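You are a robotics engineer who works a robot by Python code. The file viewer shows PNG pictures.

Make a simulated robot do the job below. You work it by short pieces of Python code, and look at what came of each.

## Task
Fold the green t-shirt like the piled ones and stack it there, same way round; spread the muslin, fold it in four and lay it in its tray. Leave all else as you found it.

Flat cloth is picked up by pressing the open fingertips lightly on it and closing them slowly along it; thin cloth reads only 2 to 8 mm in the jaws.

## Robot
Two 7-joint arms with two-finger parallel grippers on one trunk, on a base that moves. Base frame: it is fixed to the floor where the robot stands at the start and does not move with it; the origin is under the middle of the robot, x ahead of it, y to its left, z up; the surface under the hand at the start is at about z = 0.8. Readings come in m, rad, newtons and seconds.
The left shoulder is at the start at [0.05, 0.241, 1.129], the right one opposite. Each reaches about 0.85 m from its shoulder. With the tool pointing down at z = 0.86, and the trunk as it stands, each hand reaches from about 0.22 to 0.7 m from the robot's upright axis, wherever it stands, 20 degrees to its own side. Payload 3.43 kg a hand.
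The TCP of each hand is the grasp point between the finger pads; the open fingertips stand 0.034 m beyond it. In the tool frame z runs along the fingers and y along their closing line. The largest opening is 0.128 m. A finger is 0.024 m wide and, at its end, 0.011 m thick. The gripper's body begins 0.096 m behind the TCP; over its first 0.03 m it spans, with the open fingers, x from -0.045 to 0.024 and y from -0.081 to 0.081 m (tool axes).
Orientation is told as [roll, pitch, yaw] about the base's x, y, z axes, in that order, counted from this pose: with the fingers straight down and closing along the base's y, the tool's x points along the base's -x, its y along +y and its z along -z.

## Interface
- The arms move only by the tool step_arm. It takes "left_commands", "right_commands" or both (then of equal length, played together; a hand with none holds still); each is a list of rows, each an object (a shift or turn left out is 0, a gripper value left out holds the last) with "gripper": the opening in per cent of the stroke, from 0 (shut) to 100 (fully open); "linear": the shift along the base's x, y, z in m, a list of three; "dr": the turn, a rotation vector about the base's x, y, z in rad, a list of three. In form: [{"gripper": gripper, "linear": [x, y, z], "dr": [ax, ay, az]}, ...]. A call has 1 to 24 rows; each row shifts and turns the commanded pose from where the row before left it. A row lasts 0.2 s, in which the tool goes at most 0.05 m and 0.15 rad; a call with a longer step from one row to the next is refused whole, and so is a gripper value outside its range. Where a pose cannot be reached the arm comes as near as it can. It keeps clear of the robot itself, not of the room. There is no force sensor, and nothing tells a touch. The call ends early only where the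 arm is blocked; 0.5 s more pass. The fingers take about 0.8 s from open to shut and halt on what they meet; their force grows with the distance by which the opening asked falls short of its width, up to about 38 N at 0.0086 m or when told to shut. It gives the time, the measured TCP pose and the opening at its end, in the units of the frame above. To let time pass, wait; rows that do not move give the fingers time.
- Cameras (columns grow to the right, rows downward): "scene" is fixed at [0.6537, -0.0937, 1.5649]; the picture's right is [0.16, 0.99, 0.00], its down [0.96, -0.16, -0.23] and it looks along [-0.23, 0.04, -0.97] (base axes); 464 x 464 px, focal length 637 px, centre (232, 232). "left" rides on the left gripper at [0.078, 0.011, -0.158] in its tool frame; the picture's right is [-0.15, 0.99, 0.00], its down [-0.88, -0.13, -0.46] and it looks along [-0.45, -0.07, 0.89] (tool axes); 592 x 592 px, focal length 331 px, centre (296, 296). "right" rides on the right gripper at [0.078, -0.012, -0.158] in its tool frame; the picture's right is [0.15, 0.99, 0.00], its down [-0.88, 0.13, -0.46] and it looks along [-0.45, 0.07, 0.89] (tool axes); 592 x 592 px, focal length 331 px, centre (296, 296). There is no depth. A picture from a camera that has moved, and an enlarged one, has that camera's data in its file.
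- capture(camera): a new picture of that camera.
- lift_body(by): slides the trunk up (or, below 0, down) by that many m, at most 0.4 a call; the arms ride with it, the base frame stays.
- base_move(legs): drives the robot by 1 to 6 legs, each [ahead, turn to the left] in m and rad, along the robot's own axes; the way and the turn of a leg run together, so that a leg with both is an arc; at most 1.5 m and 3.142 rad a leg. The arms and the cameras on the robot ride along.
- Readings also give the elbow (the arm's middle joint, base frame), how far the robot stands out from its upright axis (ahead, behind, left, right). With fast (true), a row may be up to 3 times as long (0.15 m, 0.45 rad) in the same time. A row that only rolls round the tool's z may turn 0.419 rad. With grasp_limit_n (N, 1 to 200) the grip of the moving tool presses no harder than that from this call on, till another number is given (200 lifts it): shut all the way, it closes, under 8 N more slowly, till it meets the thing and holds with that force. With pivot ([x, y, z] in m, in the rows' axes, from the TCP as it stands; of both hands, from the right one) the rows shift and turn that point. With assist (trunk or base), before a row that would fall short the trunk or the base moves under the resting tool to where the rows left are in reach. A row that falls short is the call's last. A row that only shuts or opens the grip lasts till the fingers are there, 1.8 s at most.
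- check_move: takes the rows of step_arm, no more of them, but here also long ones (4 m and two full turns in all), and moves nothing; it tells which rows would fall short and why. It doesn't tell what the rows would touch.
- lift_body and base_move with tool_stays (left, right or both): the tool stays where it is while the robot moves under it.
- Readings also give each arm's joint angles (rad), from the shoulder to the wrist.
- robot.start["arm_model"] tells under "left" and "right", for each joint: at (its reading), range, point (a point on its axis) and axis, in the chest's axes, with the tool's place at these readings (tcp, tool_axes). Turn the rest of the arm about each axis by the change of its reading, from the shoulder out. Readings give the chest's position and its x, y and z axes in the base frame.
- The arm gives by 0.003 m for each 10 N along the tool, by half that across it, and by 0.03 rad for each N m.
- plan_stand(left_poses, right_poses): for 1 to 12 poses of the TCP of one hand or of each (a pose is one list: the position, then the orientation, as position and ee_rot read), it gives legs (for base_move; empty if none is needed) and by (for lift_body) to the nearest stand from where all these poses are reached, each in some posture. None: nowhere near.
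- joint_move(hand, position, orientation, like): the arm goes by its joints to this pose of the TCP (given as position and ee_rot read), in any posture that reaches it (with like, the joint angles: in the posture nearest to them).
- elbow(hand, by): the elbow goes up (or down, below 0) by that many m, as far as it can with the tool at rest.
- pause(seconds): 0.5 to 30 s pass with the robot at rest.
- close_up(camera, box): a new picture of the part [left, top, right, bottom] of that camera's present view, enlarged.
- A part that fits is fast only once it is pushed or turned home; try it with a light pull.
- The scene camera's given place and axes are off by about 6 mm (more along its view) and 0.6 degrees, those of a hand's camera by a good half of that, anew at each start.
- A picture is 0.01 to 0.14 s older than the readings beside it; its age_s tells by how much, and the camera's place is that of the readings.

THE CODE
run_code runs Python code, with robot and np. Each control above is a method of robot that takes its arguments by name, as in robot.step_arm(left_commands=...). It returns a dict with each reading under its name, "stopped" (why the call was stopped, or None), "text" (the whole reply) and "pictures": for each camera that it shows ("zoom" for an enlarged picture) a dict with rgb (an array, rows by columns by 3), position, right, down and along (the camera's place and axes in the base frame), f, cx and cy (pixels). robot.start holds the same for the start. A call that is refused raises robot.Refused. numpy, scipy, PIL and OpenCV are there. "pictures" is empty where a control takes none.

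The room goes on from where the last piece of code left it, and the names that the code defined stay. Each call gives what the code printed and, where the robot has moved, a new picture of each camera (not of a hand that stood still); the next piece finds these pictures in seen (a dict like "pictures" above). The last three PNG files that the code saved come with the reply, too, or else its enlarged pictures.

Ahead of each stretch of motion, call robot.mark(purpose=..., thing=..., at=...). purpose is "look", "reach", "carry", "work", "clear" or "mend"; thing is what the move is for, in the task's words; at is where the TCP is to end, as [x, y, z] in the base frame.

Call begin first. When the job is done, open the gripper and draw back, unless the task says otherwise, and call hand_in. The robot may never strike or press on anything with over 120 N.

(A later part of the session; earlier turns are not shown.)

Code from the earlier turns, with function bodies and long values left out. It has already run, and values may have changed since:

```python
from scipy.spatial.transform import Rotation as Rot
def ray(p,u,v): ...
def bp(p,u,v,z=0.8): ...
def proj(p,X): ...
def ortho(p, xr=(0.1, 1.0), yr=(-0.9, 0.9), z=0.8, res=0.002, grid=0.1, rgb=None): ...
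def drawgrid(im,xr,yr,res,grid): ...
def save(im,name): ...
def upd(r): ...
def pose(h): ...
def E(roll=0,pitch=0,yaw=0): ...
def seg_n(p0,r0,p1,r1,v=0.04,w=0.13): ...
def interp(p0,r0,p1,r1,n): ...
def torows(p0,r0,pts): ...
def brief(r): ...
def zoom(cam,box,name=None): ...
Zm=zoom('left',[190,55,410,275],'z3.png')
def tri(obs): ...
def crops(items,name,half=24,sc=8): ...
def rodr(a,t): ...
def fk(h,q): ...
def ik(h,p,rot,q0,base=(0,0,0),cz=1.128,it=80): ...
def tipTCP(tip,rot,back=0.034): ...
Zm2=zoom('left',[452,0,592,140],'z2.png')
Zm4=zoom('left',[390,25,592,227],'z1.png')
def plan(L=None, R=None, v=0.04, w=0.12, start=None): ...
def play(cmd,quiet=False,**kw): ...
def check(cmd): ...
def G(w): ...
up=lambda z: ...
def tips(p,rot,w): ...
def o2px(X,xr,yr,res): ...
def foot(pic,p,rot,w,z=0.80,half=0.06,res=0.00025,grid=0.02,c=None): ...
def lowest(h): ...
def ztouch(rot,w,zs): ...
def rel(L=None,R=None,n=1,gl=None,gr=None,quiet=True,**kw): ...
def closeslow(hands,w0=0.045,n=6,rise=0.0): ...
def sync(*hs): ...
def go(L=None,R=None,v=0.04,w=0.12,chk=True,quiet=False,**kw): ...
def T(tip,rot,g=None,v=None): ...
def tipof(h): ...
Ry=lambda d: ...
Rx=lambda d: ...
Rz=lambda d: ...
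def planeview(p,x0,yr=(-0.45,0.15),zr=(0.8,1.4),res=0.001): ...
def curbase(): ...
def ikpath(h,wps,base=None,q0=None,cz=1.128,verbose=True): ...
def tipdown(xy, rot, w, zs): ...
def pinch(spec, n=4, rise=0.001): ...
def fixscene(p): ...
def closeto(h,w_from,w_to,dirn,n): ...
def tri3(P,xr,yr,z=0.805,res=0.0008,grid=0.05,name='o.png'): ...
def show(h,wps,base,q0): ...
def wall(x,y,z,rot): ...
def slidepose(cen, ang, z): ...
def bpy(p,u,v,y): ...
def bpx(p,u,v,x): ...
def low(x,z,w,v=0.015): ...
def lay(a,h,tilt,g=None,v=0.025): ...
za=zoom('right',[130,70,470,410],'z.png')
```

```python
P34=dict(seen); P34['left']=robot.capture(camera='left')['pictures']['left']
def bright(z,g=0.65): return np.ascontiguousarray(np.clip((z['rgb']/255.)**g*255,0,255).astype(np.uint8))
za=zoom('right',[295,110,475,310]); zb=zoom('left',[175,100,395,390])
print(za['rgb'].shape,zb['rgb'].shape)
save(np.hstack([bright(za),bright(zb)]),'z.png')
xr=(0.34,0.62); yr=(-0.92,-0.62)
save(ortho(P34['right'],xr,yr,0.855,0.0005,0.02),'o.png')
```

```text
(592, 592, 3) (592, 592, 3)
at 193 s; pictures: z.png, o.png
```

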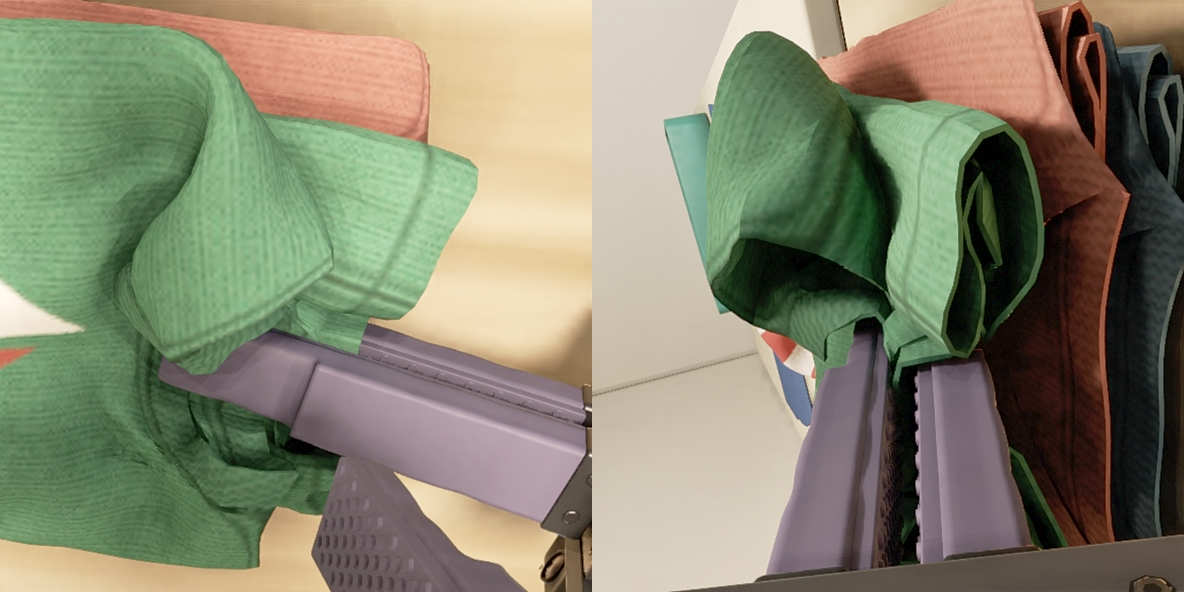

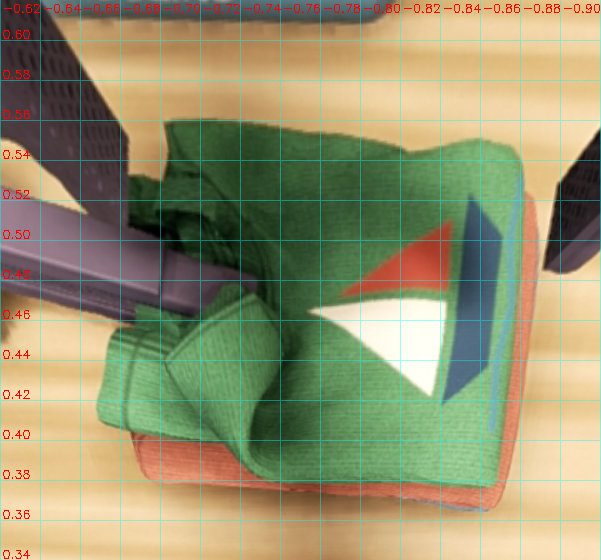

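```python
robot.mark(purpose='work',thing='the folded green t-shirt (hold it on the pile)',at=[0.46,-0.83,0.875])
rP=E(0,0,-96.3); cP=np.array([0.459,-0.832])
r=go(R=[(tipdown(cP,E(0,-4,-80),0.125,0.90),E(0,-4,-80),G(0.125)),(tipdown(cP,rP,0.125,0.865),rP),(tipdown(cP,rP,0.125,0.838),rP,None,0.01)],v=0.03,w=0.14)
if r:
    print(lowest('right'))
    robot.mark(purpose='clear',thing='the folded green t-shirt (collar end)',at=[0.48,-0.60,0.91])
    r=go(L=[lay(0.143,0.024,70,G(0.018),0.01),lay(0.147,0.032,70,G(0.034),0.01),lay(0.19,0.036,70,None,0.012),lay(0.25,0.045,70,None,0.02)],w=0.06)
    za=zoom('left',[150,60,480,390]); save(bright(za,0.75),'z.png')
```

```text
16 rows: every row is in reach
t 196.9 stopped: None
  left [0.4676, -0.7097, 0.8648] [-70.   -0.1  -6.4] w 0.0056 q [0.845, 1.023, -1.332, 2.002, 0.326, -0.213, 2.36] elb [0.5518, -0.2051, 1.0132]
  right [0.4573, -0.8334, 0.8814] [  0.   -0.2 -96. ] w 0.1247 q [1.593, -0.22, -1.742, 0.438, -1.405, 1.517, -1.665] elb [0.1671, -0.7536, 1.1292]
  base [0.0565, -0.389, -0.854] chest [0.0561, -0.3896, 1.1278] [-0.298, 0.103]
0.8473641530538852
10 rows: every row is in reach
t 200.1 stopped: None
  left [0.4789, -0.6015, 0.8931] [-70.1  -0.2  -6.4] w 0.0346 q [0.539, 1.419, -1.086, 2.241, 0.201, -0.038, 2.494] elb [0.5262, -0.099, 1.0776]
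  right [0.4576, -0.8347, 0.8835] [  0.2  -0.3 -96.1] w 0.1247 q [1.595, -0.22, -1.742, 0.436, -1.407, 1.517, -1.667] elb [0.1671, -0.7536, 1.1292]
  base [0.0566, -0.389, -0.854] chest [0.0561, -0.3897, 1.1276] [-0.298, 0.103]
at 200 s; pictures: scene, right, left, z.png
```

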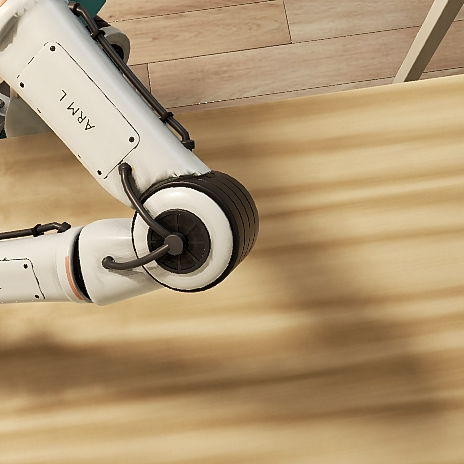

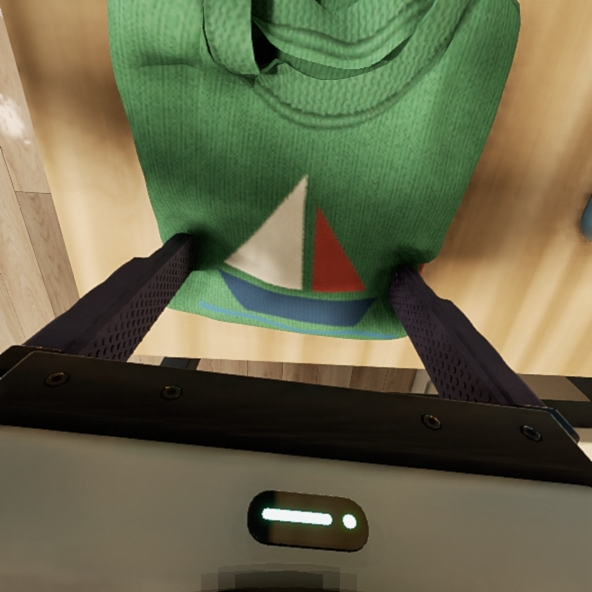

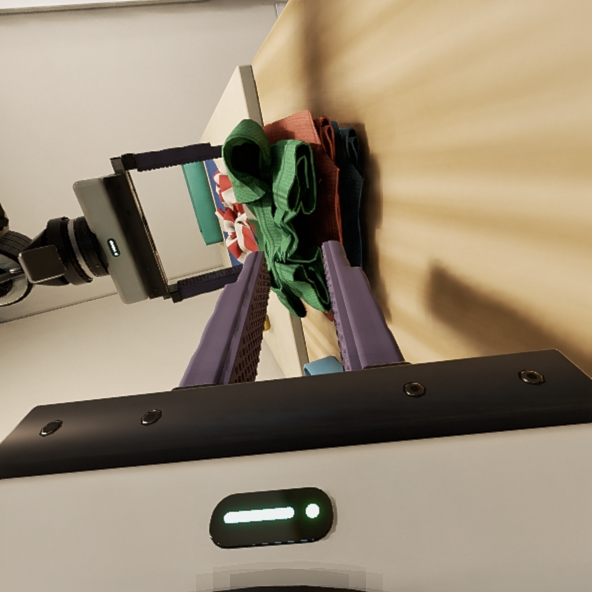

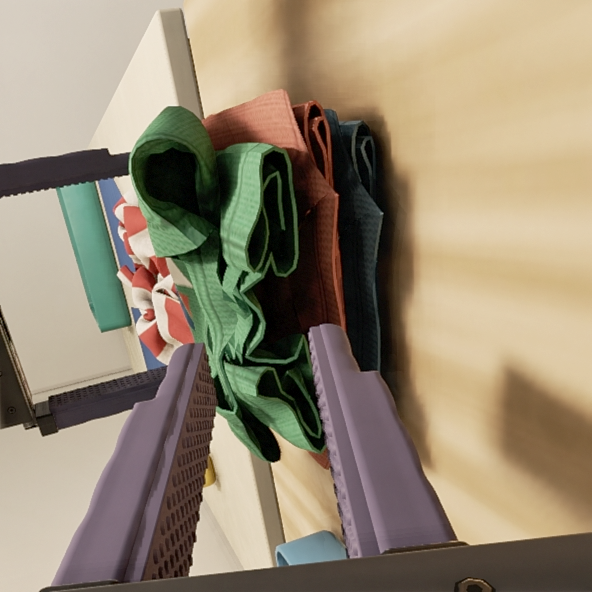

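```python
robot.mark(purpose='mend',thing='the folded green t-shirt (tidy its collar end)',at=[0.46,-0.74,0.99])
r=go(R=[(tipdown(cP,rP,0.125,0.875),rP,None,0.02),T((0.462,-0.755,0.955),E(0,-10,-96.3),None,0.03)],v=0.03)
P35={c:robot.capture(camera=c)['pictures'][c] for c in('left','right')}
za=zoom('right',[130,50,470,390]); zb=zoom('left',[195,100,385,330]); save(np.hstack([bright(za,0.75),bright(zb,0.75)]),'z.png')
save(ortho(P35['right'],(0.34,0.62),(-0.92,-0.62),0.86,0.0005,0.02),'o.png')
```

```text
6 rows: every row is in reach
t 201.9 stopped: None
  left [0.4797, -0.6025, 0.8933] [-70.   -0.1  -6.4] w 0.0346 q [0.541, 1.417, -1.087, 2.241, 0.201, -0.04, 2.492] elb [0.5263, -0.1006, 1.0777]
  right [0.4607, -0.7482, 0.9904] [  0.1 -10.4 -96.3] w 0.1252 q [1.843, -0.246, -1.716, 0.794, -1.408, 1.658, -1.299] elb [0.1677, -0.7376, 1.2036]
  base [0.0565, -0.3891, -0.854] chest [0.0567, -0.3898, 1.1268] [-0.298, 0.103]
at 202 s; pictures: scene, right, z.png, o.png
```

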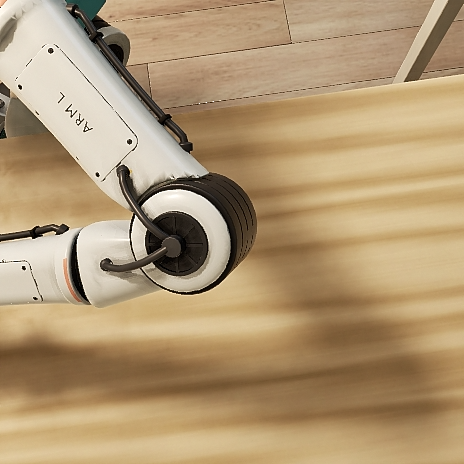

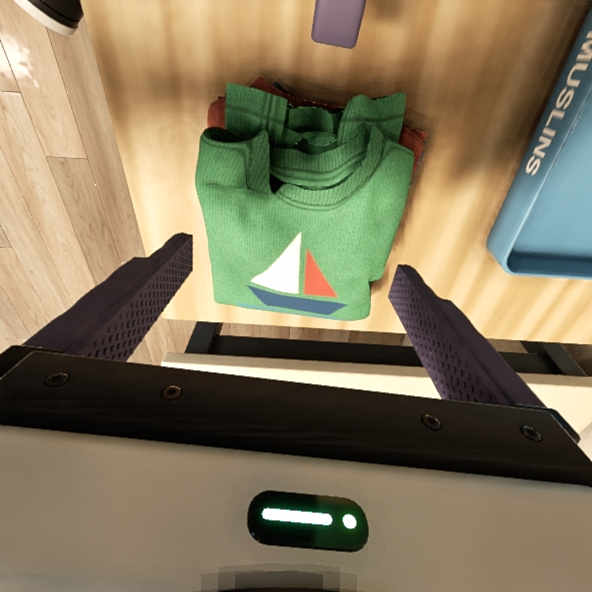

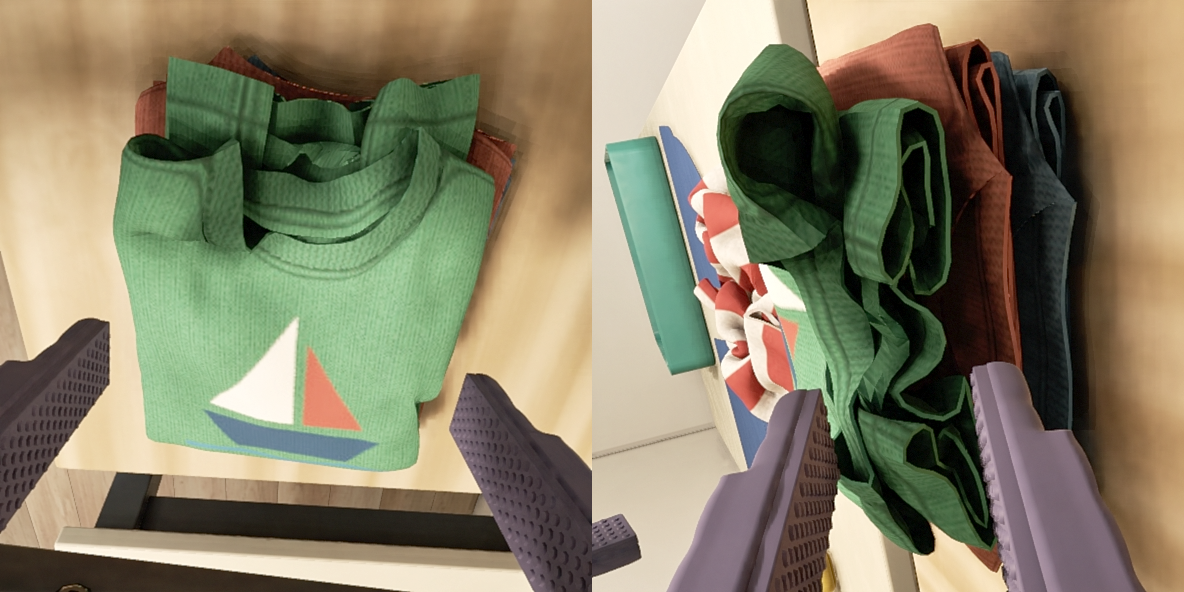

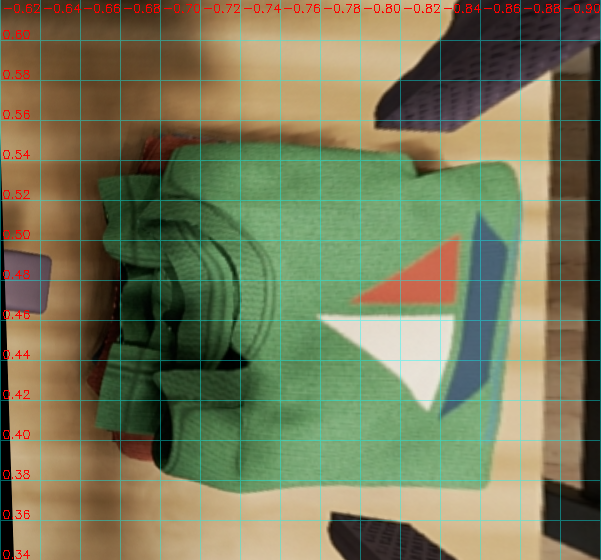

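```python
print('hem corners',tri([(za,168,57),(zb,308,98)]),bp(za,480,73,0.85))
print('arch top',tri([(za,160,140),(zb,128,125)]))
rH=Rx(-25)*E(0,0,-96.3); wH=0.074; cH=np.array([0.470,-0.680])
sync()
robot.mark(purpose='mend',thing='the folded green t-shirt (spread the hem under its collar)',at=[0.47,-0.667,0.87])
r=go(L=[T((0.48,-0.63,0.915),Rz(-6.3)*Rx(-48)*Rz(-45),G(wH)),(tipdown(cH,rH,wH,0.885),rH)],R=[T((0.36,-0.80,0.975),E(0,-18,-55)),T((0.30,-0.78,0.97),E(0,-24,-10))],v=0.03,w=0.13)
if r:
    P36={c:robot.capture(camera=c)['pictures'][c] for c in('left','right')}
    save(foot(P36['left'],tipdown(cH,rH,wH,0.84),rH,wH,z=0.852,half=0.11,res=0.0004),'f.png')
```

```text
hem corners (array([ 0.4034, -0.6682,  0.8544]), [[-4.8, -0.2], [2.7, 7.8]]) [ 0.53358028 -0.66939383  0.85      ]
arch top (array([ 0.4035, -0.6906,  0.897 ]), [[-13.6, -0.8], [8.3, 18.8]])
14 rows: every row is in reach
t 206.3 stopped: None
  left [0.4692, -0.6651, 0.9219] [  2.8 -24.9 -96.6] w 0.0734 q [2.021, 0.785, -2.08, 2.028, 1.562, -0.887, 0.414] elb [0.5667, -0.2935, 1.2173]
  right [0.2885, -0.78, 1.0017] [  0.  -23.9  -9.9] w 0.1252 q [1.901, 0.717, -1.634, 2.059, -1.543, 1.265, -2.447] elb [-0.0827, -0.8858, 1.2054]
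  base [0.0566, -0.389, -0.854] chest [0.0552, -0.39, 1.1262] [-0.298, 0.103]
at 206 s; pictures: scene, right, left, f.png
```

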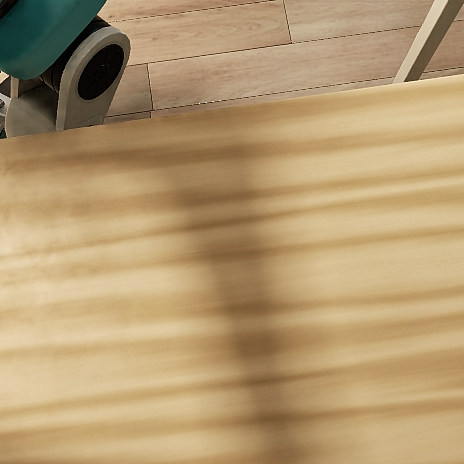

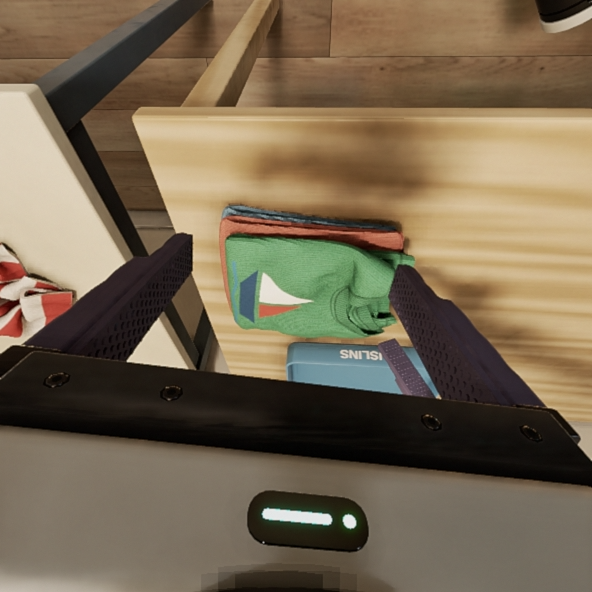

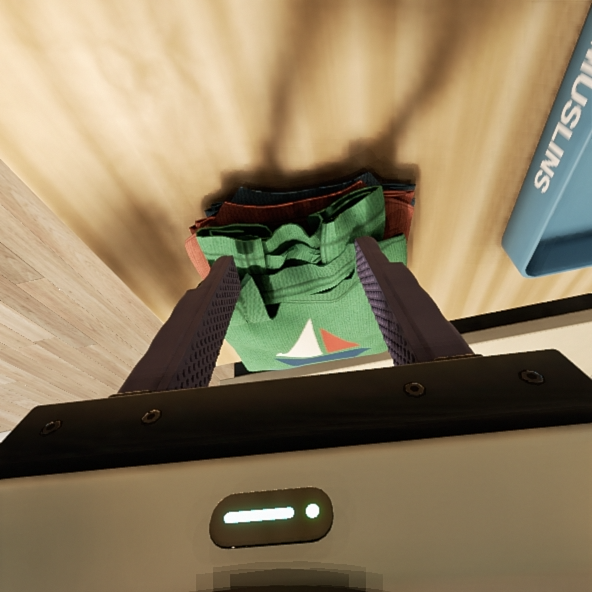

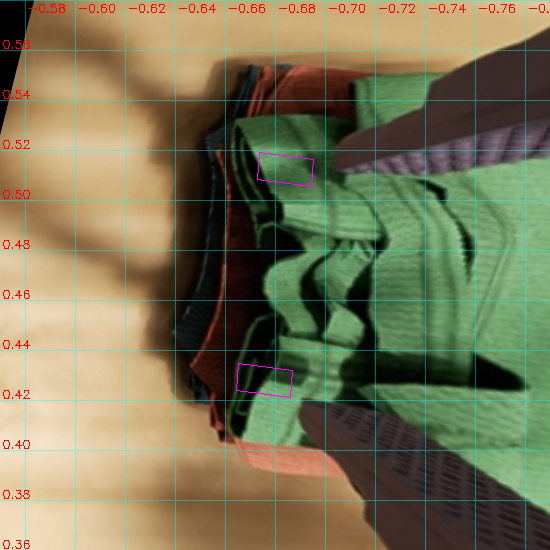

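```python
cH=cH+[-0.002,-0.011]
r=go(L=[(tipdown(cH,rH,wH,0.85),rH,None,0.015),(tipdown(cH,rH,wH,0.840),rH,None,0.006)],chk=False,quiet=True); z1=lowest('left'); print(z1)
zc=0.840
while zc>0.8315:
    zc-=0.004
    r=go(L=[(tipdown(cH,rH,wH,zc),rH)],chk=False,quiet=True); z2=lowest('left'); print(zc,z2)
    if z1-z2<0.002: break
    z1=z2
za=zoom('left',[160,150,440,430]); save(bright(za,0.75),'z.png')
```

```text
0.8453194256978792
0.836 0.8442107883043753
at 208 s; pictures: scene, left, z.png
```

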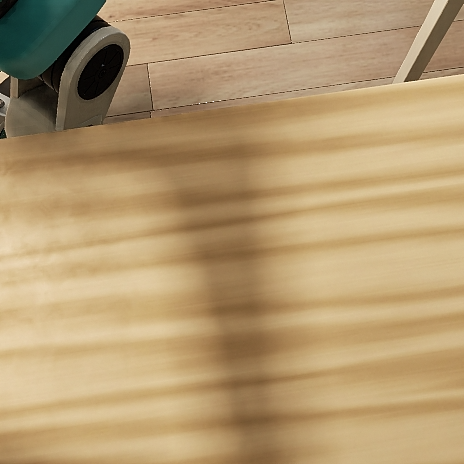

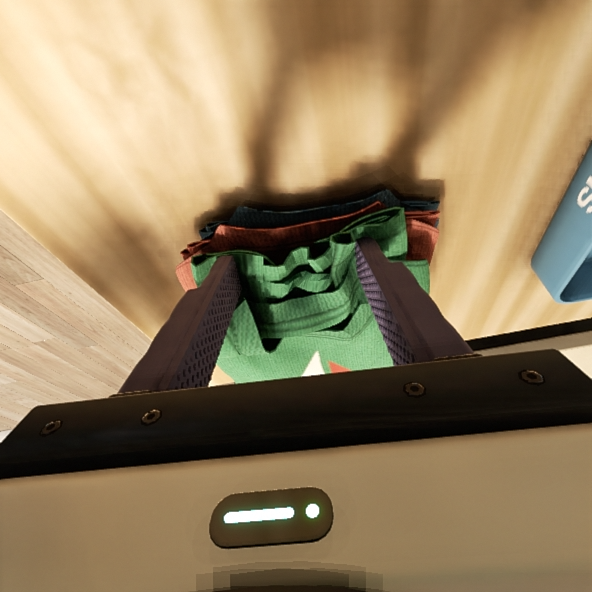

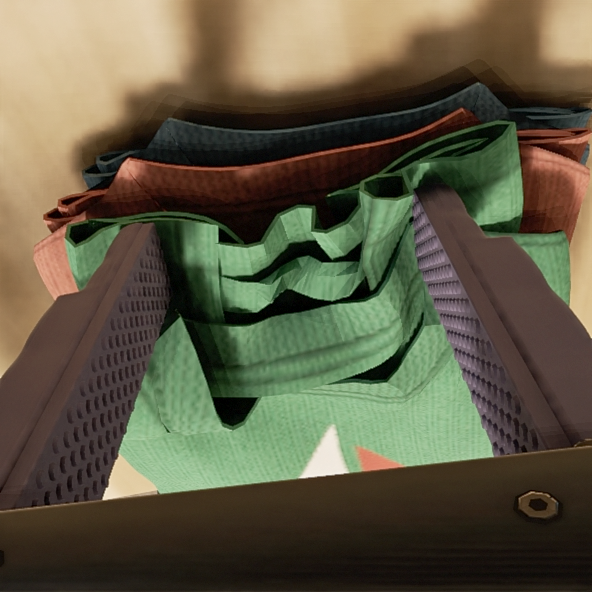

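```python
r=go(L=[(tipdown(cH,rH,wH,0.8425),rH)],chk=False,quiet=True); print(lowest('left'))
r=play({'left_commands':[dict(gripper=G(w)) for w in(0.083,0.092,0.101,0.110,0.118)]})
za=zoom('left',[140,150,460,470]); save(bright(za,0.75),'z.png')
```

```text
0.8447452527747479
t 211.1 stopped: None
  left [0.4691, -0.6761, 0.8829] [  2.6 -25.  -96.8] w 0.1179 q [1.932, 0.737, -2.114, 1.986, 1.464, -0.812, 0.461] elb [0.5682, -0.313, 1.2039]
  right [0.2884, -0.7801, 1.0016] [  0.  -23.9  -9.9] w 0.1252 q [1.899, 0.717, -1.634, 2.059, -1.545, 1.265, -2.445] elb [-0.0827, -0.8858, 1.2054]
  base [0.0566, -0.389, -0.854] chest [0.0559, -0.3899, 1.1278] [-0.298, 0.103]
at 211 s; pictures: scene, left, z.png
```

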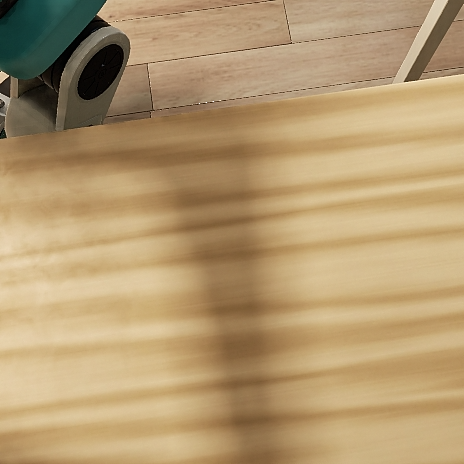

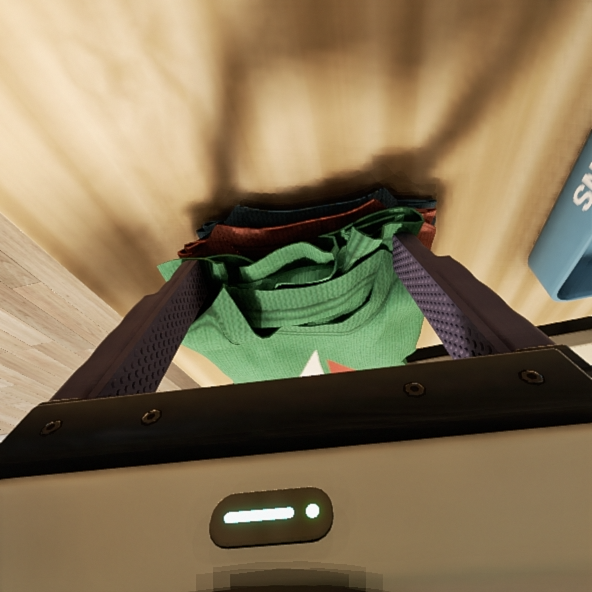

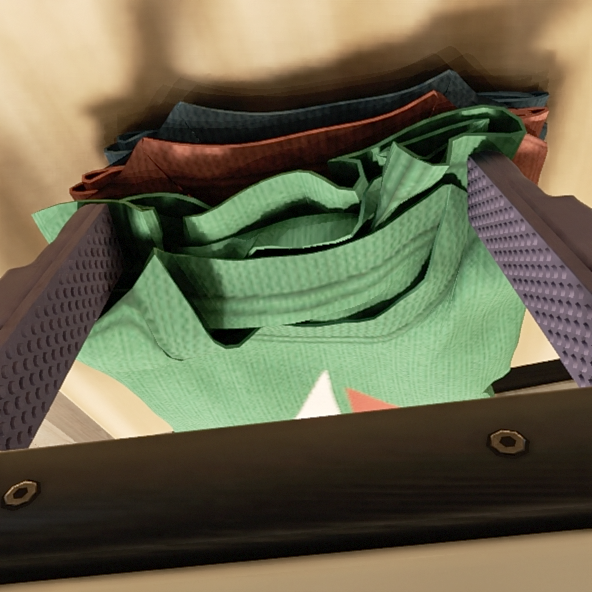

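```python
rH2=Rx(-12)*E(0,0,-96.3)
r=go(L=[(tipdown(cH+[0,0.005],rH,0.118,0.885),rH,None,0.02),(tipdown([0.47,-0.70],rH2,0.125,0.935),rH2,G(0.125),0.025)])
P37={c:robot.capture(camera=c)['pictures'][c] for c in('left','right')}
za=zoom('left',[150,110,450,410]); zb=zoom('right',[205,175,425,395]); save(np.hstack([bright(za,0.8),bright(zb,0.8)]),'z.png')
save(ortho(P37['left'],(0.34,0.62),(-0.92,-0.62),0.865,0.0005,0.02),'o.png')
```

```text
6 rows: every row is in reach
t 212.9 stopped: None
  left [0.4691, -0.692, 0.9724] [  1.5 -12.1 -96.4] w 0.1257 q [2.068, 0.557, -1.983, 1.716, 1.897, -1.192, 0.23] elb [0.5414, -0.3575, 1.2488]
  right [0.2883, -0.7795, 1.0002] [ -0.1 -23.9  -9.8] w 0.1252 q [1.901, 0.716, -1.634, 2.059, -1.543, 1.267, -2.447] elb [-0.0827, -0.8858, 1.2054]
  base [0.0566, -0.389, -0.854] chest [0.0572, -0.3892, 1.1259] [-0.298, 0.103]
at 213 s; pictures: scene, left, z.png, o.png
```

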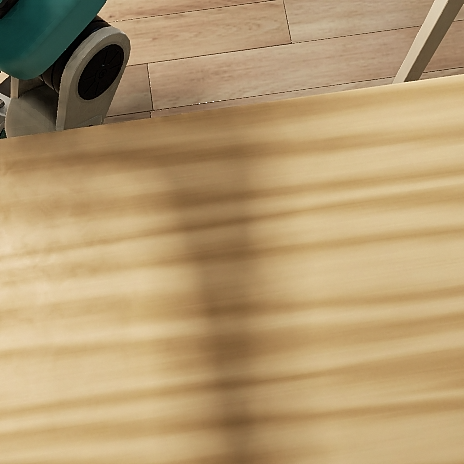

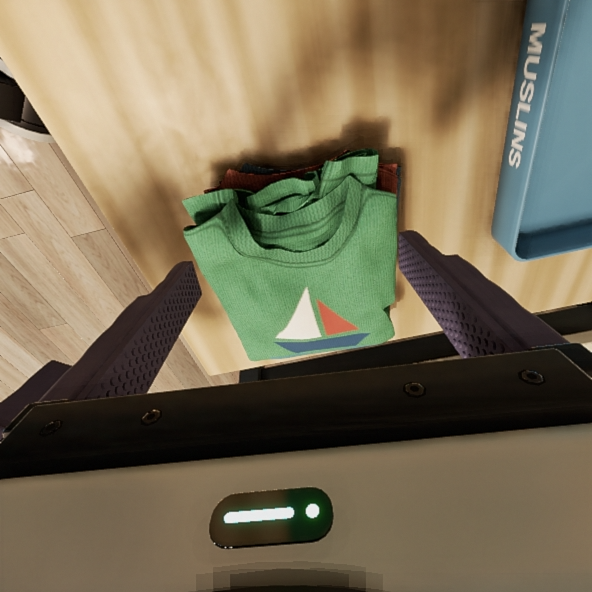

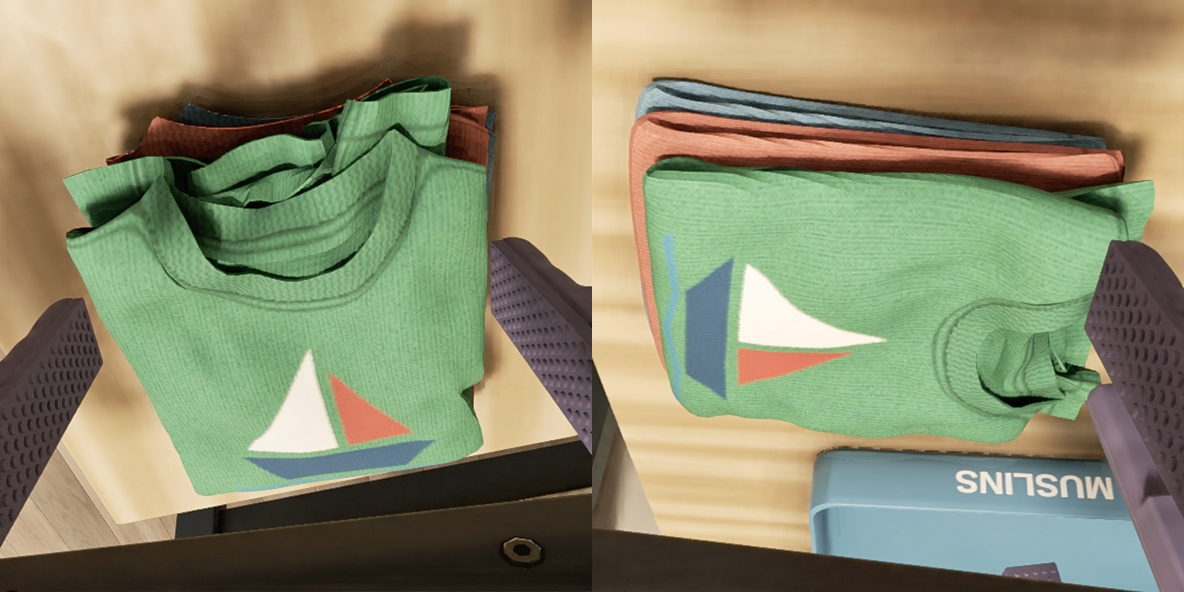

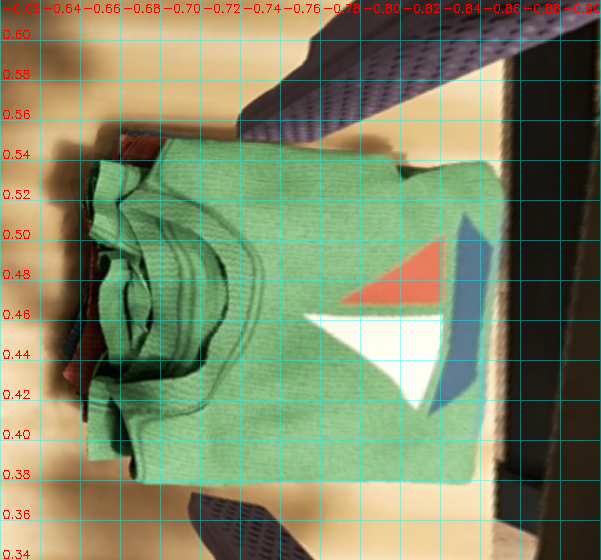

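```python
for n,a,b in(('sail tip',(308,348),(296,341)),('sail base',(246,450),(157,263)),('red corner',(411,429),(148,387)),('neck',(275,278),(388,362)),('hullN',(244,458),(142,256)),('hullF',(437,440),(134,401)),('foldN',(198,492),(54,180)),('hemN',(64,179),(562,180))):
    print(n,tri([(za,*a),(zb,*b)]))
```

```text
sail tip (array([ 0.4635, -0.7714,  0.8673]), [[1.8, 2.4], [2.5, -2.0]])
sail base (array([ 0.4156, -0.8286,  0.8666]), [[1.2, 1.7], [2.1, -1.9]])
red corner (array([ 0.5039, -0.8427,  0.8653]), [[2.3, 3.4], [3.1, -3.3]])
neck (array([ 0.461 , -0.7283,  0.8769]), [[7.5, 9.5], [9.8, -6.7]])
hullN (array([ 0.4125, -0.8347,  0.8659]), [[1.0, 1.4], [1.7, -1.6]])
hullF (array([ 0.5158, -0.8519,  0.8668]), [[0.9, 1.3], [1.2, -1.3]])
foldN (array([ 0.3769, -0.8637,  0.8589]), [[2.7, 4.1], [5.6, -5.1]])
hemN (array([ 0.3848, -0.6709,  0.8482]), [[2.3, 2.0], [3.1, -1.2]])
at 213 s; pictures: none, as the robot has not moved
```

```python
robot.mark(purpose='work',thing='the folded green t-shirt (pat it flat on the pile)',at=[0.467,-0.715,0.883])
rH3=Rx(-4)*E(0,0,-96.3); cH=np.array([0.466,-0.718])
r=go(L=[(tipdown(cH,rH3,0.118,0.885),rH3,G(0.118),0.025),(tipdown(cH,rH3,0.118,0.855),rH3,None,0.015),(tipdown(cH,rH3,0.118,0.8445),rH3,None,0.006)],quiet=True); print(lowest('left'))
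robot.mark(purpose='clear',thing='the stacked green t-shirt',at=[0.48,-0.66,1.0])
r=go(L=[(tipdown(cH,rH3,0.118,0.89),rH3,None,0.02),(tipdown([0.475,-0.66],rH2,0.125,0.97),rH2,G(0.125),0.03)])
P38={c:robot.capture(camera=c)['pictures'][c] for c in('left','right')}
za=zoom('left',[160,150,420,410]); zb=zoom('right',[205,175,425,395]); save(np.hstack([bright(za,0.8),bright(zb,0.8)]),'z.png')
```

```text
7 rows: every row is in reach
0.8478862694604075
7 rows: every row is in reach
t 216.6 stopped: None
  left [0.4758, -0.6519, 1.0091] [  1.7 -12.3 -96.4] w 0.1255 q [2.173, 0.681, -1.979, 1.822, 1.944, -1.257, 0.208] elb [0.5479, -0.309, 1.2615]
  right [0.2887, -0.7796, 1.0013] [  0.  -23.9  -9.9] w 0.1252 q [1.899, 0.717, -1.634, 2.059, -1.545, 1.264, -2.447] elb [-0.0783, -0.8855, 1.204]
  base [0.0566, -0.389, -0.854] chest [0.0574, -0.3908, 1.1269] [-0.298, 0.103]
at 217 s; pictures: scene, left, z.png
```

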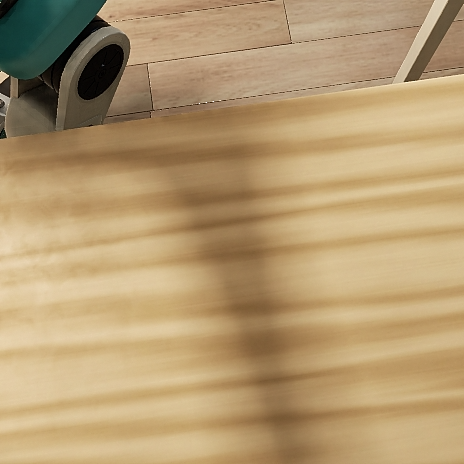

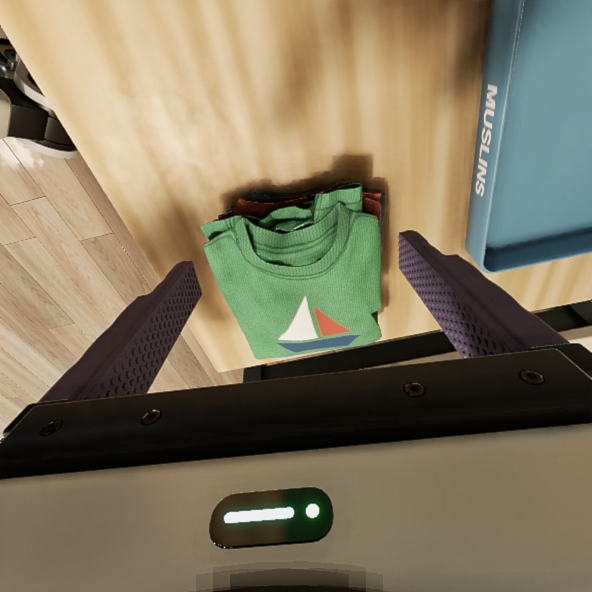

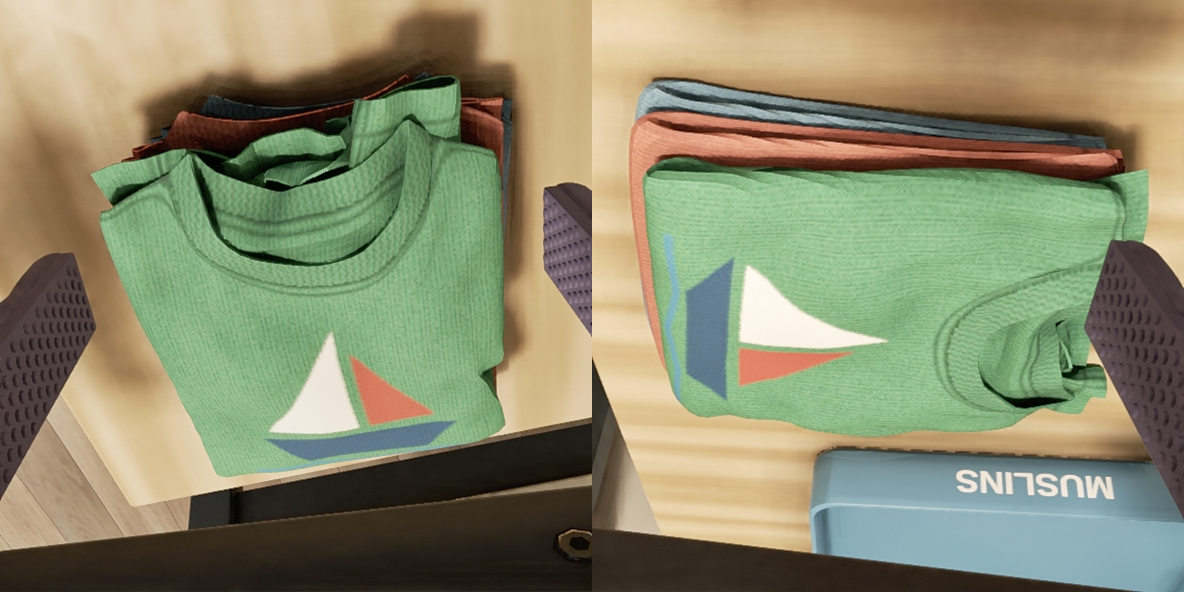

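```python
def Bf(x,y,z,roll=0,pitch=0,yaw=0,g=None,v=None):
    bx,by,bh=curbase(); Rb=Rot.from_euler('z',bh)
    return T(Rb.apply([x,y,0])+[bx,by,z],Rb*E(roll,pitch,yaw),g,v)
robot.mark(purpose='reach',thing='the muslin',at=[0.47,0.36,1.05])
r=go(L=[Bf(0.46,0.22,1.02,0,-14,5,G(0.128))],R=[Bf(0.46,-0.10,1.02,0,-16,20,G(0.128))],v=0.035,w=0.13)
if r:
    r=upd(robot.base_move(legs=[[-0.10,-0.5],[-0.29,-0.40],[0.0,1.55],[0.06,0.45]])); brief(r)
```

```text
8 rows: every row is in reach
t 218.7 stopped: None
  left [0.5196, -0.5887, 1.0532] [  0.  -13.9 -43.9] w 0.128 q [2.409, 0.796, -2.094, 1.93, 1.916, -1.388, 1.077] elb [0.5342, -0.2535, 1.293]
  right [0.2783, -0.801, 1.0524] [ -0.2 -15.8 -28.8] w 0.1281 q [2.035, 0.613, -1.627, 1.871, -1.365, 1.494, -2.225] elb [-0.0569, -0.8716, 1.2468]
  base [0.0566, -0.389, -0.854] chest [0.0584, -0.3897, 1.1268] [-0.298, 0.103]
t 227.6 stopped: None
  left [0.4517, 0.3084, 1.0515] [  0.  -13.9  19.5] w 0.128 q [2.421, 0.789, -2.112, 1.93, 1.925, -1.375, 1.075] elb [0.1589, 0.4701, 1.2928]
  right [0.5336, -0.0016, 1.0524] [ -0.2 -15.8  34.6] w 0.1281 q [2.033, 0.611, -1.623, 1.871, -1.368, 1.496, -2.225] elb [0.4509, -0.3325, 1.2441]
  base [0.0643, -0.0157, 0.249] chest [0.0664, -0.0158, 1.1274] [-0.298, 0.103]
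at 228 s; pictures: scene, right, left
```

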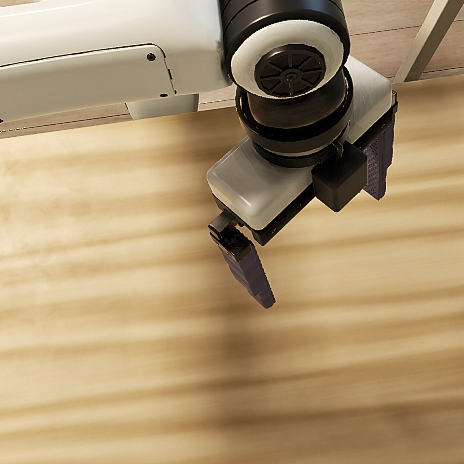

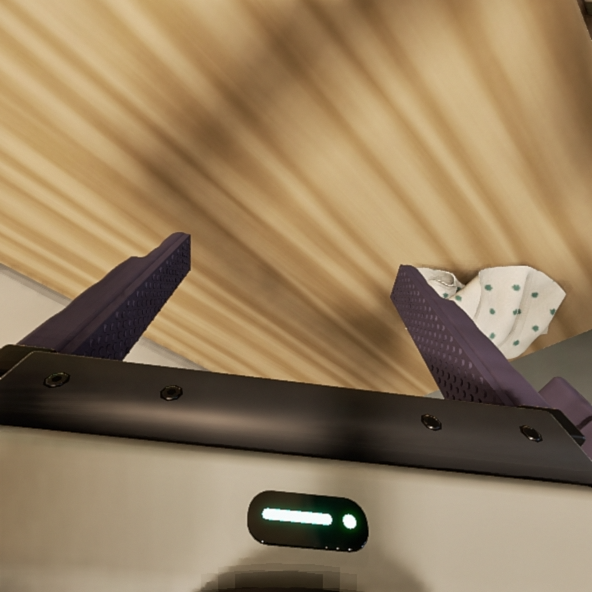

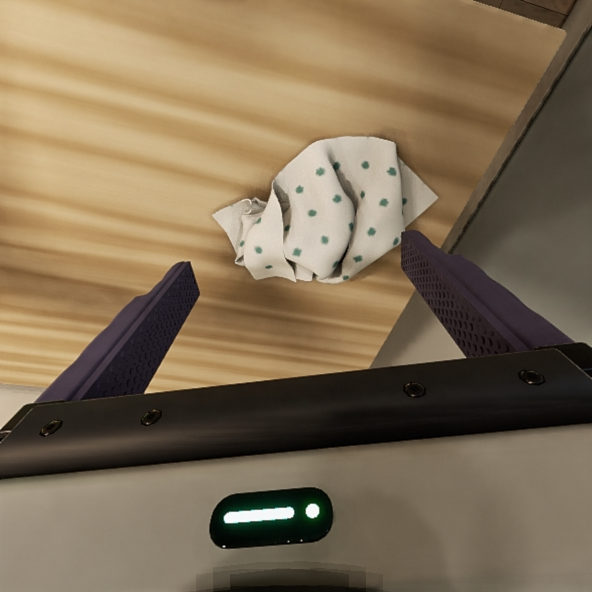

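```python
P39=dict(seen)
za=zoom('left',[200,170,330,300]); zb=zoom('left',[270,115,450,295]); save(np.hstack([za['rgb'],zb['rgb']]),'z1.png'); Zm39=(za,zb)
zc=zoom('right',[405,235,575,375]); save(zc['rgb'],'z2.png')
Zall=zoom('left',[200,90,450,340]); save(ortho(Zall,(0.40,0.68),(0.19,0.54),0.81,0.0004,0.05),'o.png')
```

```text
at 228 s; pictures: z1.png, z2.png, o.png
```

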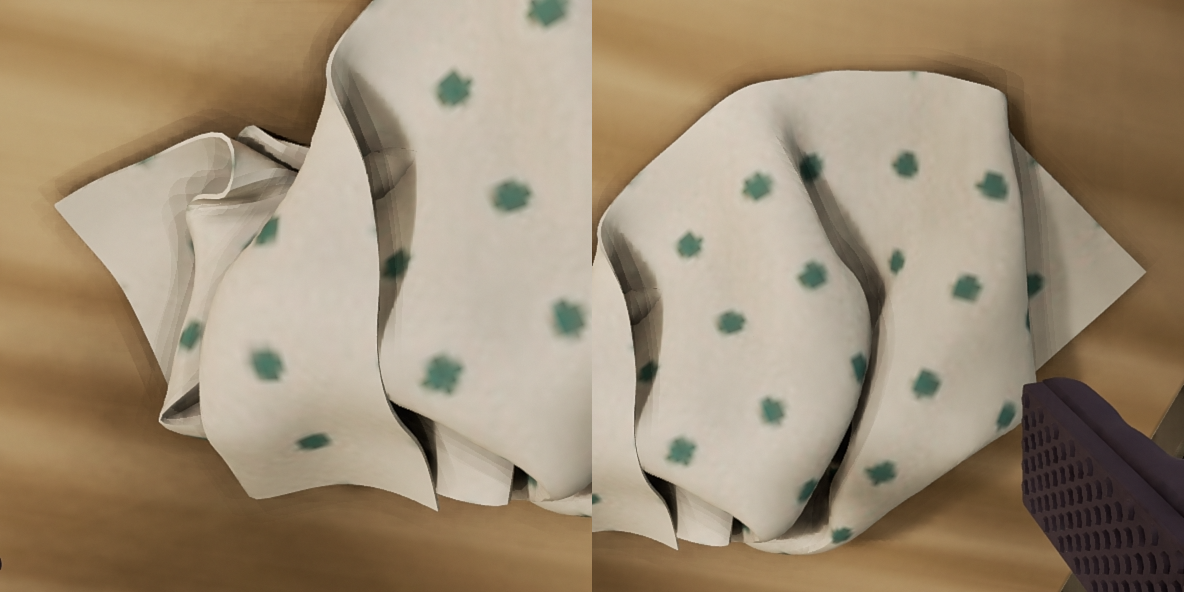

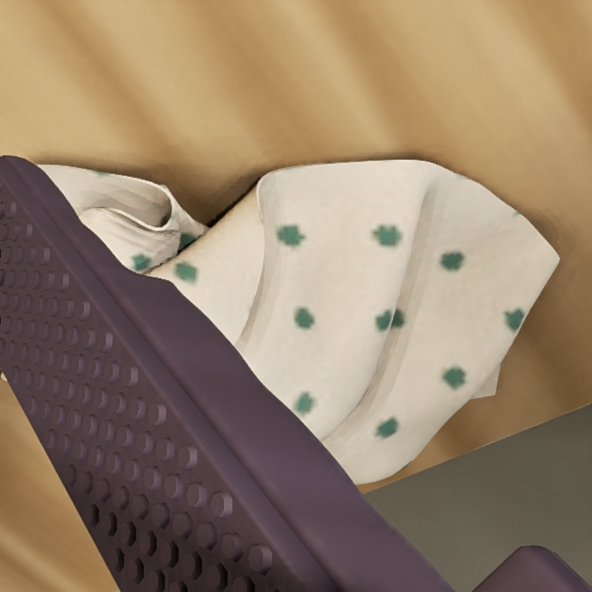

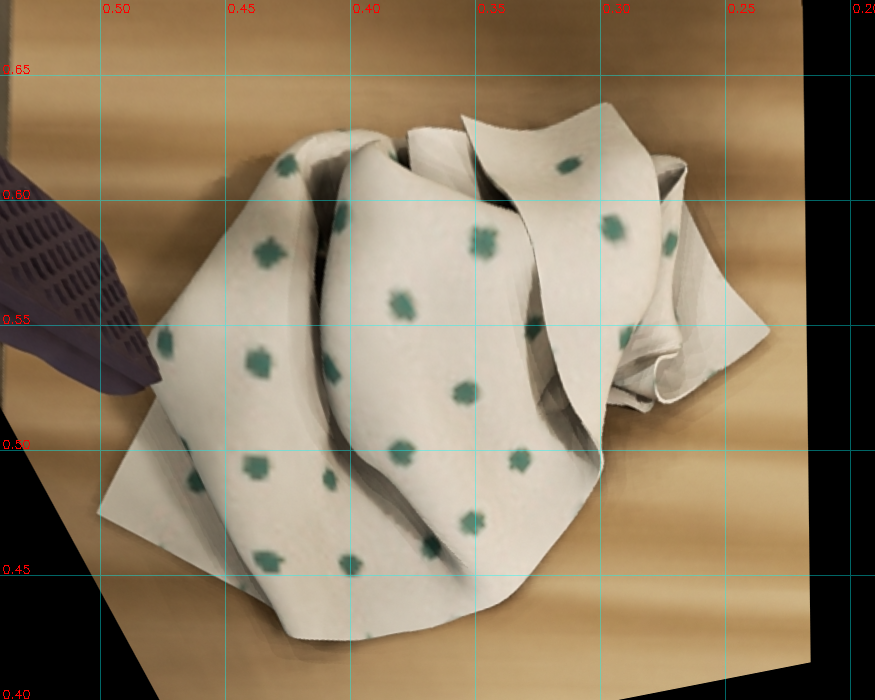

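```python
za,zb=Zm39
print('B',tri([(za,438,511),(Zm,213,433),(Zm4,196,474),(Zm2,523,375)]))
print('B fold',tri([(za,252,497),(Zm,120,412),(Zm4,84,461),(Zm2,283,453)]))
print('flip',tri([(za,329,70),(Zm,190,190),(Zm4,242,178),(zc,258,183)]))
print('A',tri([(zb,554,272),(Zm,551,287),(zc,496,394)]))
print('C',tri([(za,55,204),(Zm,31,237),(Zm4,29,260),(Zm2,60,210)]))
print('top kink',tri([(zb,411,92),(Zm,479,143),(zc,560,257)]))
print('dot on flap',tri([(za,313,441),(Zm,157,388),(Zm4,157,424),(Zm2,402,335)]),tri([(za,267,364),(Zm,141,344),(Zm4,176,369),(Zm2,397,240)]))
print('dot left',tri([(zb,401,185),(Zm,462,210),(zc,514,319)]))
print('D',tri([(za,508,506),(Zm,252,434),(Zm4,251,473)]))
```

```text
B (array([0.6029, 0.3472, 0.8519]), [[-3.6, 2.3], [2.5, 3.2], [0.5, 0.4], [-4.7, -7.4]])
B fold (array([0.6179, 0.2957, 0.8379]), [[-0.9, 2.6], [1.3, 4.1], [0.1, -1.9], [-3.0, -5.9]])
flip (array([0.4947, 0.2986, 0.8102]), [[-3.2, -8.9], [2.3, -0.6], [-4.6, 1.7], [-0.3, 5.9]])
A (array([0.4782, 0.5058, 0.8012]), [[-2.7, -0.5], [1.6, 0.8], [-0.1, -0.1]])
C (array([0.5511, 0.231 , 0.8053]), [[-2.9, 2.6], [2.8, 4.6], [0.2, -1.0], [-4.0, -7.5]])
top kink (array([0.4256, 0.4235, 0.8078]), [[-3.5, -1.9], [2.3, 1.8], [-0.5, -0.0]])
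dot on flap (array([0.5843, 0.3088, 0.8526]), [[-2.6, 3.0], [2.2, 3.5], [0.6, -1.1], [-4.4, -6.1]]) (array([0.5556, 0.2928, 0.8619]), [[-3.7, 2.9], [2.9, 4.2], [0.2, -1.0], [-3.9, -7.8]])
dot left (array([0.4515, 0.4262, 0.8235]), [[-3.5, 0.6], [2.2, 2.2], [1.1, -2.0]])
D (array([0.5892, 0.3645, 0.8614]), [[-1.5, -0.9], [1.0, 2.9], [-0.2, -2.5]])
at 228 s; pictures: none, as the robot has not moved
```

```python
sync()
A=np.array([0.478,0.505]); bis=np.array([0.28,-0.96]); wA=0.028; rA=E(0,0,16)
cA=A+bis*(0.007+wA/2)
robot.mark(purpose='reach',thing='the muslin (a flat corner)',at=[0.484,0.485,0.835])
r=go(L=[(tipdown(cA+[-0.01,-0.015],E(0,-3,16),wA,0.90),E(0,-3,16),G(wA)),(tipdown(cA,rA,wA,0.825),rA,None,0.025)],v=0.04)
P40=robot.capture(camera='left')['pictures']['left']
save(foot(P40,tipdown(cA,rA,wA,0.80),rA,wA,z=0.801),'f.png'); print(tipdown(cA,rA,wA,0.825))
```

```text
9 rows: every row is in reach
t 230.3 stopped: None
  left [0.4846, 0.4854, 0.8599] [ 0.  -0.1 16.1] w 0.0281 q [1.854, 0.892, -2.122, 1.356, 1.822, -1.292, 0.407] elb [0.1958, 0.5041, 1.1737]
  right [0.5337, -0.0015, 1.0523] [ -0.2 -15.8  34.6] w 0.1281 q [2.033, 0.611, -1.623, 1.871, -1.368, 1.496, -2.227] elb [0.4509, -0.3325, 1.2441]
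  base [0.0644, -0.0157, 0.249] chest [0.0666, -0.0159, 1.127] [-0.298, 0.103]
[0.48388 0.48484 0.859  ]
at 230 s; pictures: scene, left, f.png
```

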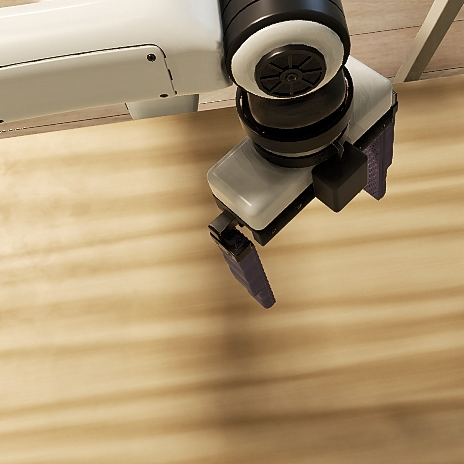

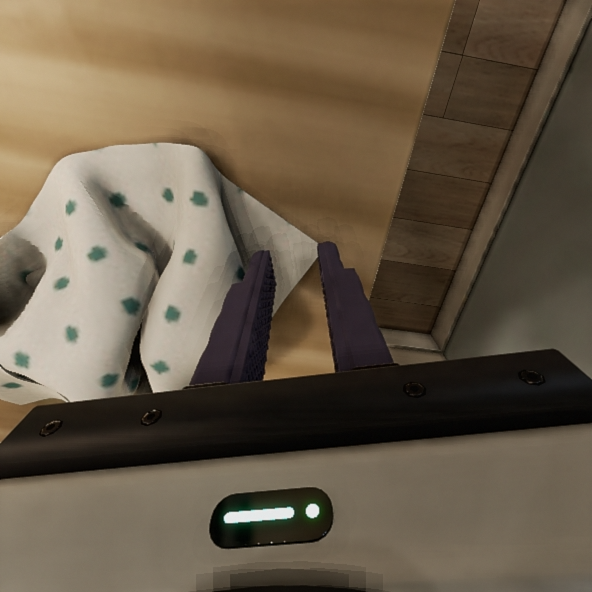

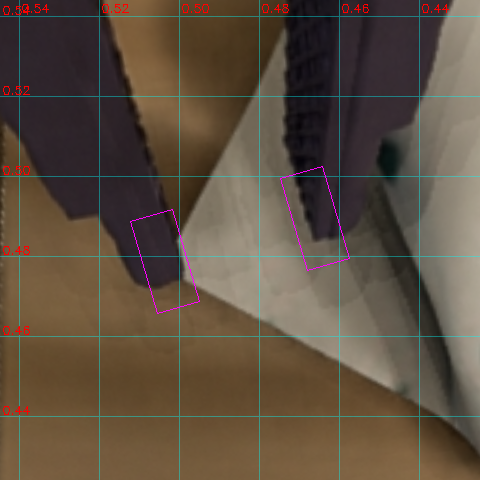

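```python
cA=cA+bis*0.003
r=go(L=[(tipdown(cA,rA,wA,0.7982),rA)],v=0.009,chk=False,quiet=True); print(lowest('left'))
r=pinch({'left':(wA,(0,0))},n=4,rise=0.0005)
robot.mark(purpose='work',thing='the muslin (lift it so that it falls open)',at=[0.58,0.2,1.36])
if r['left_width']>0.0005:
    r=go(L=[T((cA[0]+0.004,cA[1]-0.008,0.87),rA)],v=0.02,chk=False)
```

```text
0.8004146213098229
t 233.1 stopped: None
  left [0.4866, 0.482, 0.8366] [-0.1 -0.5 16.2] w 0.0024 q [1.796, 0.885, -2.117, 1.353, 1.798, -1.237, 0.421] elb [0.1971, 0.5042, 1.1629]
  right [0.5336, -0.0018, 1.0524] [ -0.2 -15.8  34.6] w 0.1281 q [2.033, 0.611, -1.623, 1.871, -1.368, 1.496, -2.227] elb [0.4509, -0.3325, 1.2441]
  base [0.0645, -0.0157, 0.249] chest [0.0664, -0.0161, 1.127] [-0.298, 0.103]
t 234.4 stopped: None
  left [0.4899, 0.4743, 0.9041] [-0.1 -0.3 16.1] w 0.0024 q [1.927, 0.881, -2.094, 1.375, 1.841, -1.377, 0.438] elb [0.194, 0.5003, 1.1912]
  right [0.5338, -0.0015, 1.0523] [ -0.2 -15.8  34.6] w 0.1281 q [2.032, 0.611, -1.623, 1.871, -1.368, 1.496, -2.225] elb [0.4434, -0.332, 1.2451]
  base [0.0644, -0.0157, 0.249] chest [0.0666, -0.0159, 1.1277] [-0.298, 0.103]
at 234 s; pictures: scene, left
```

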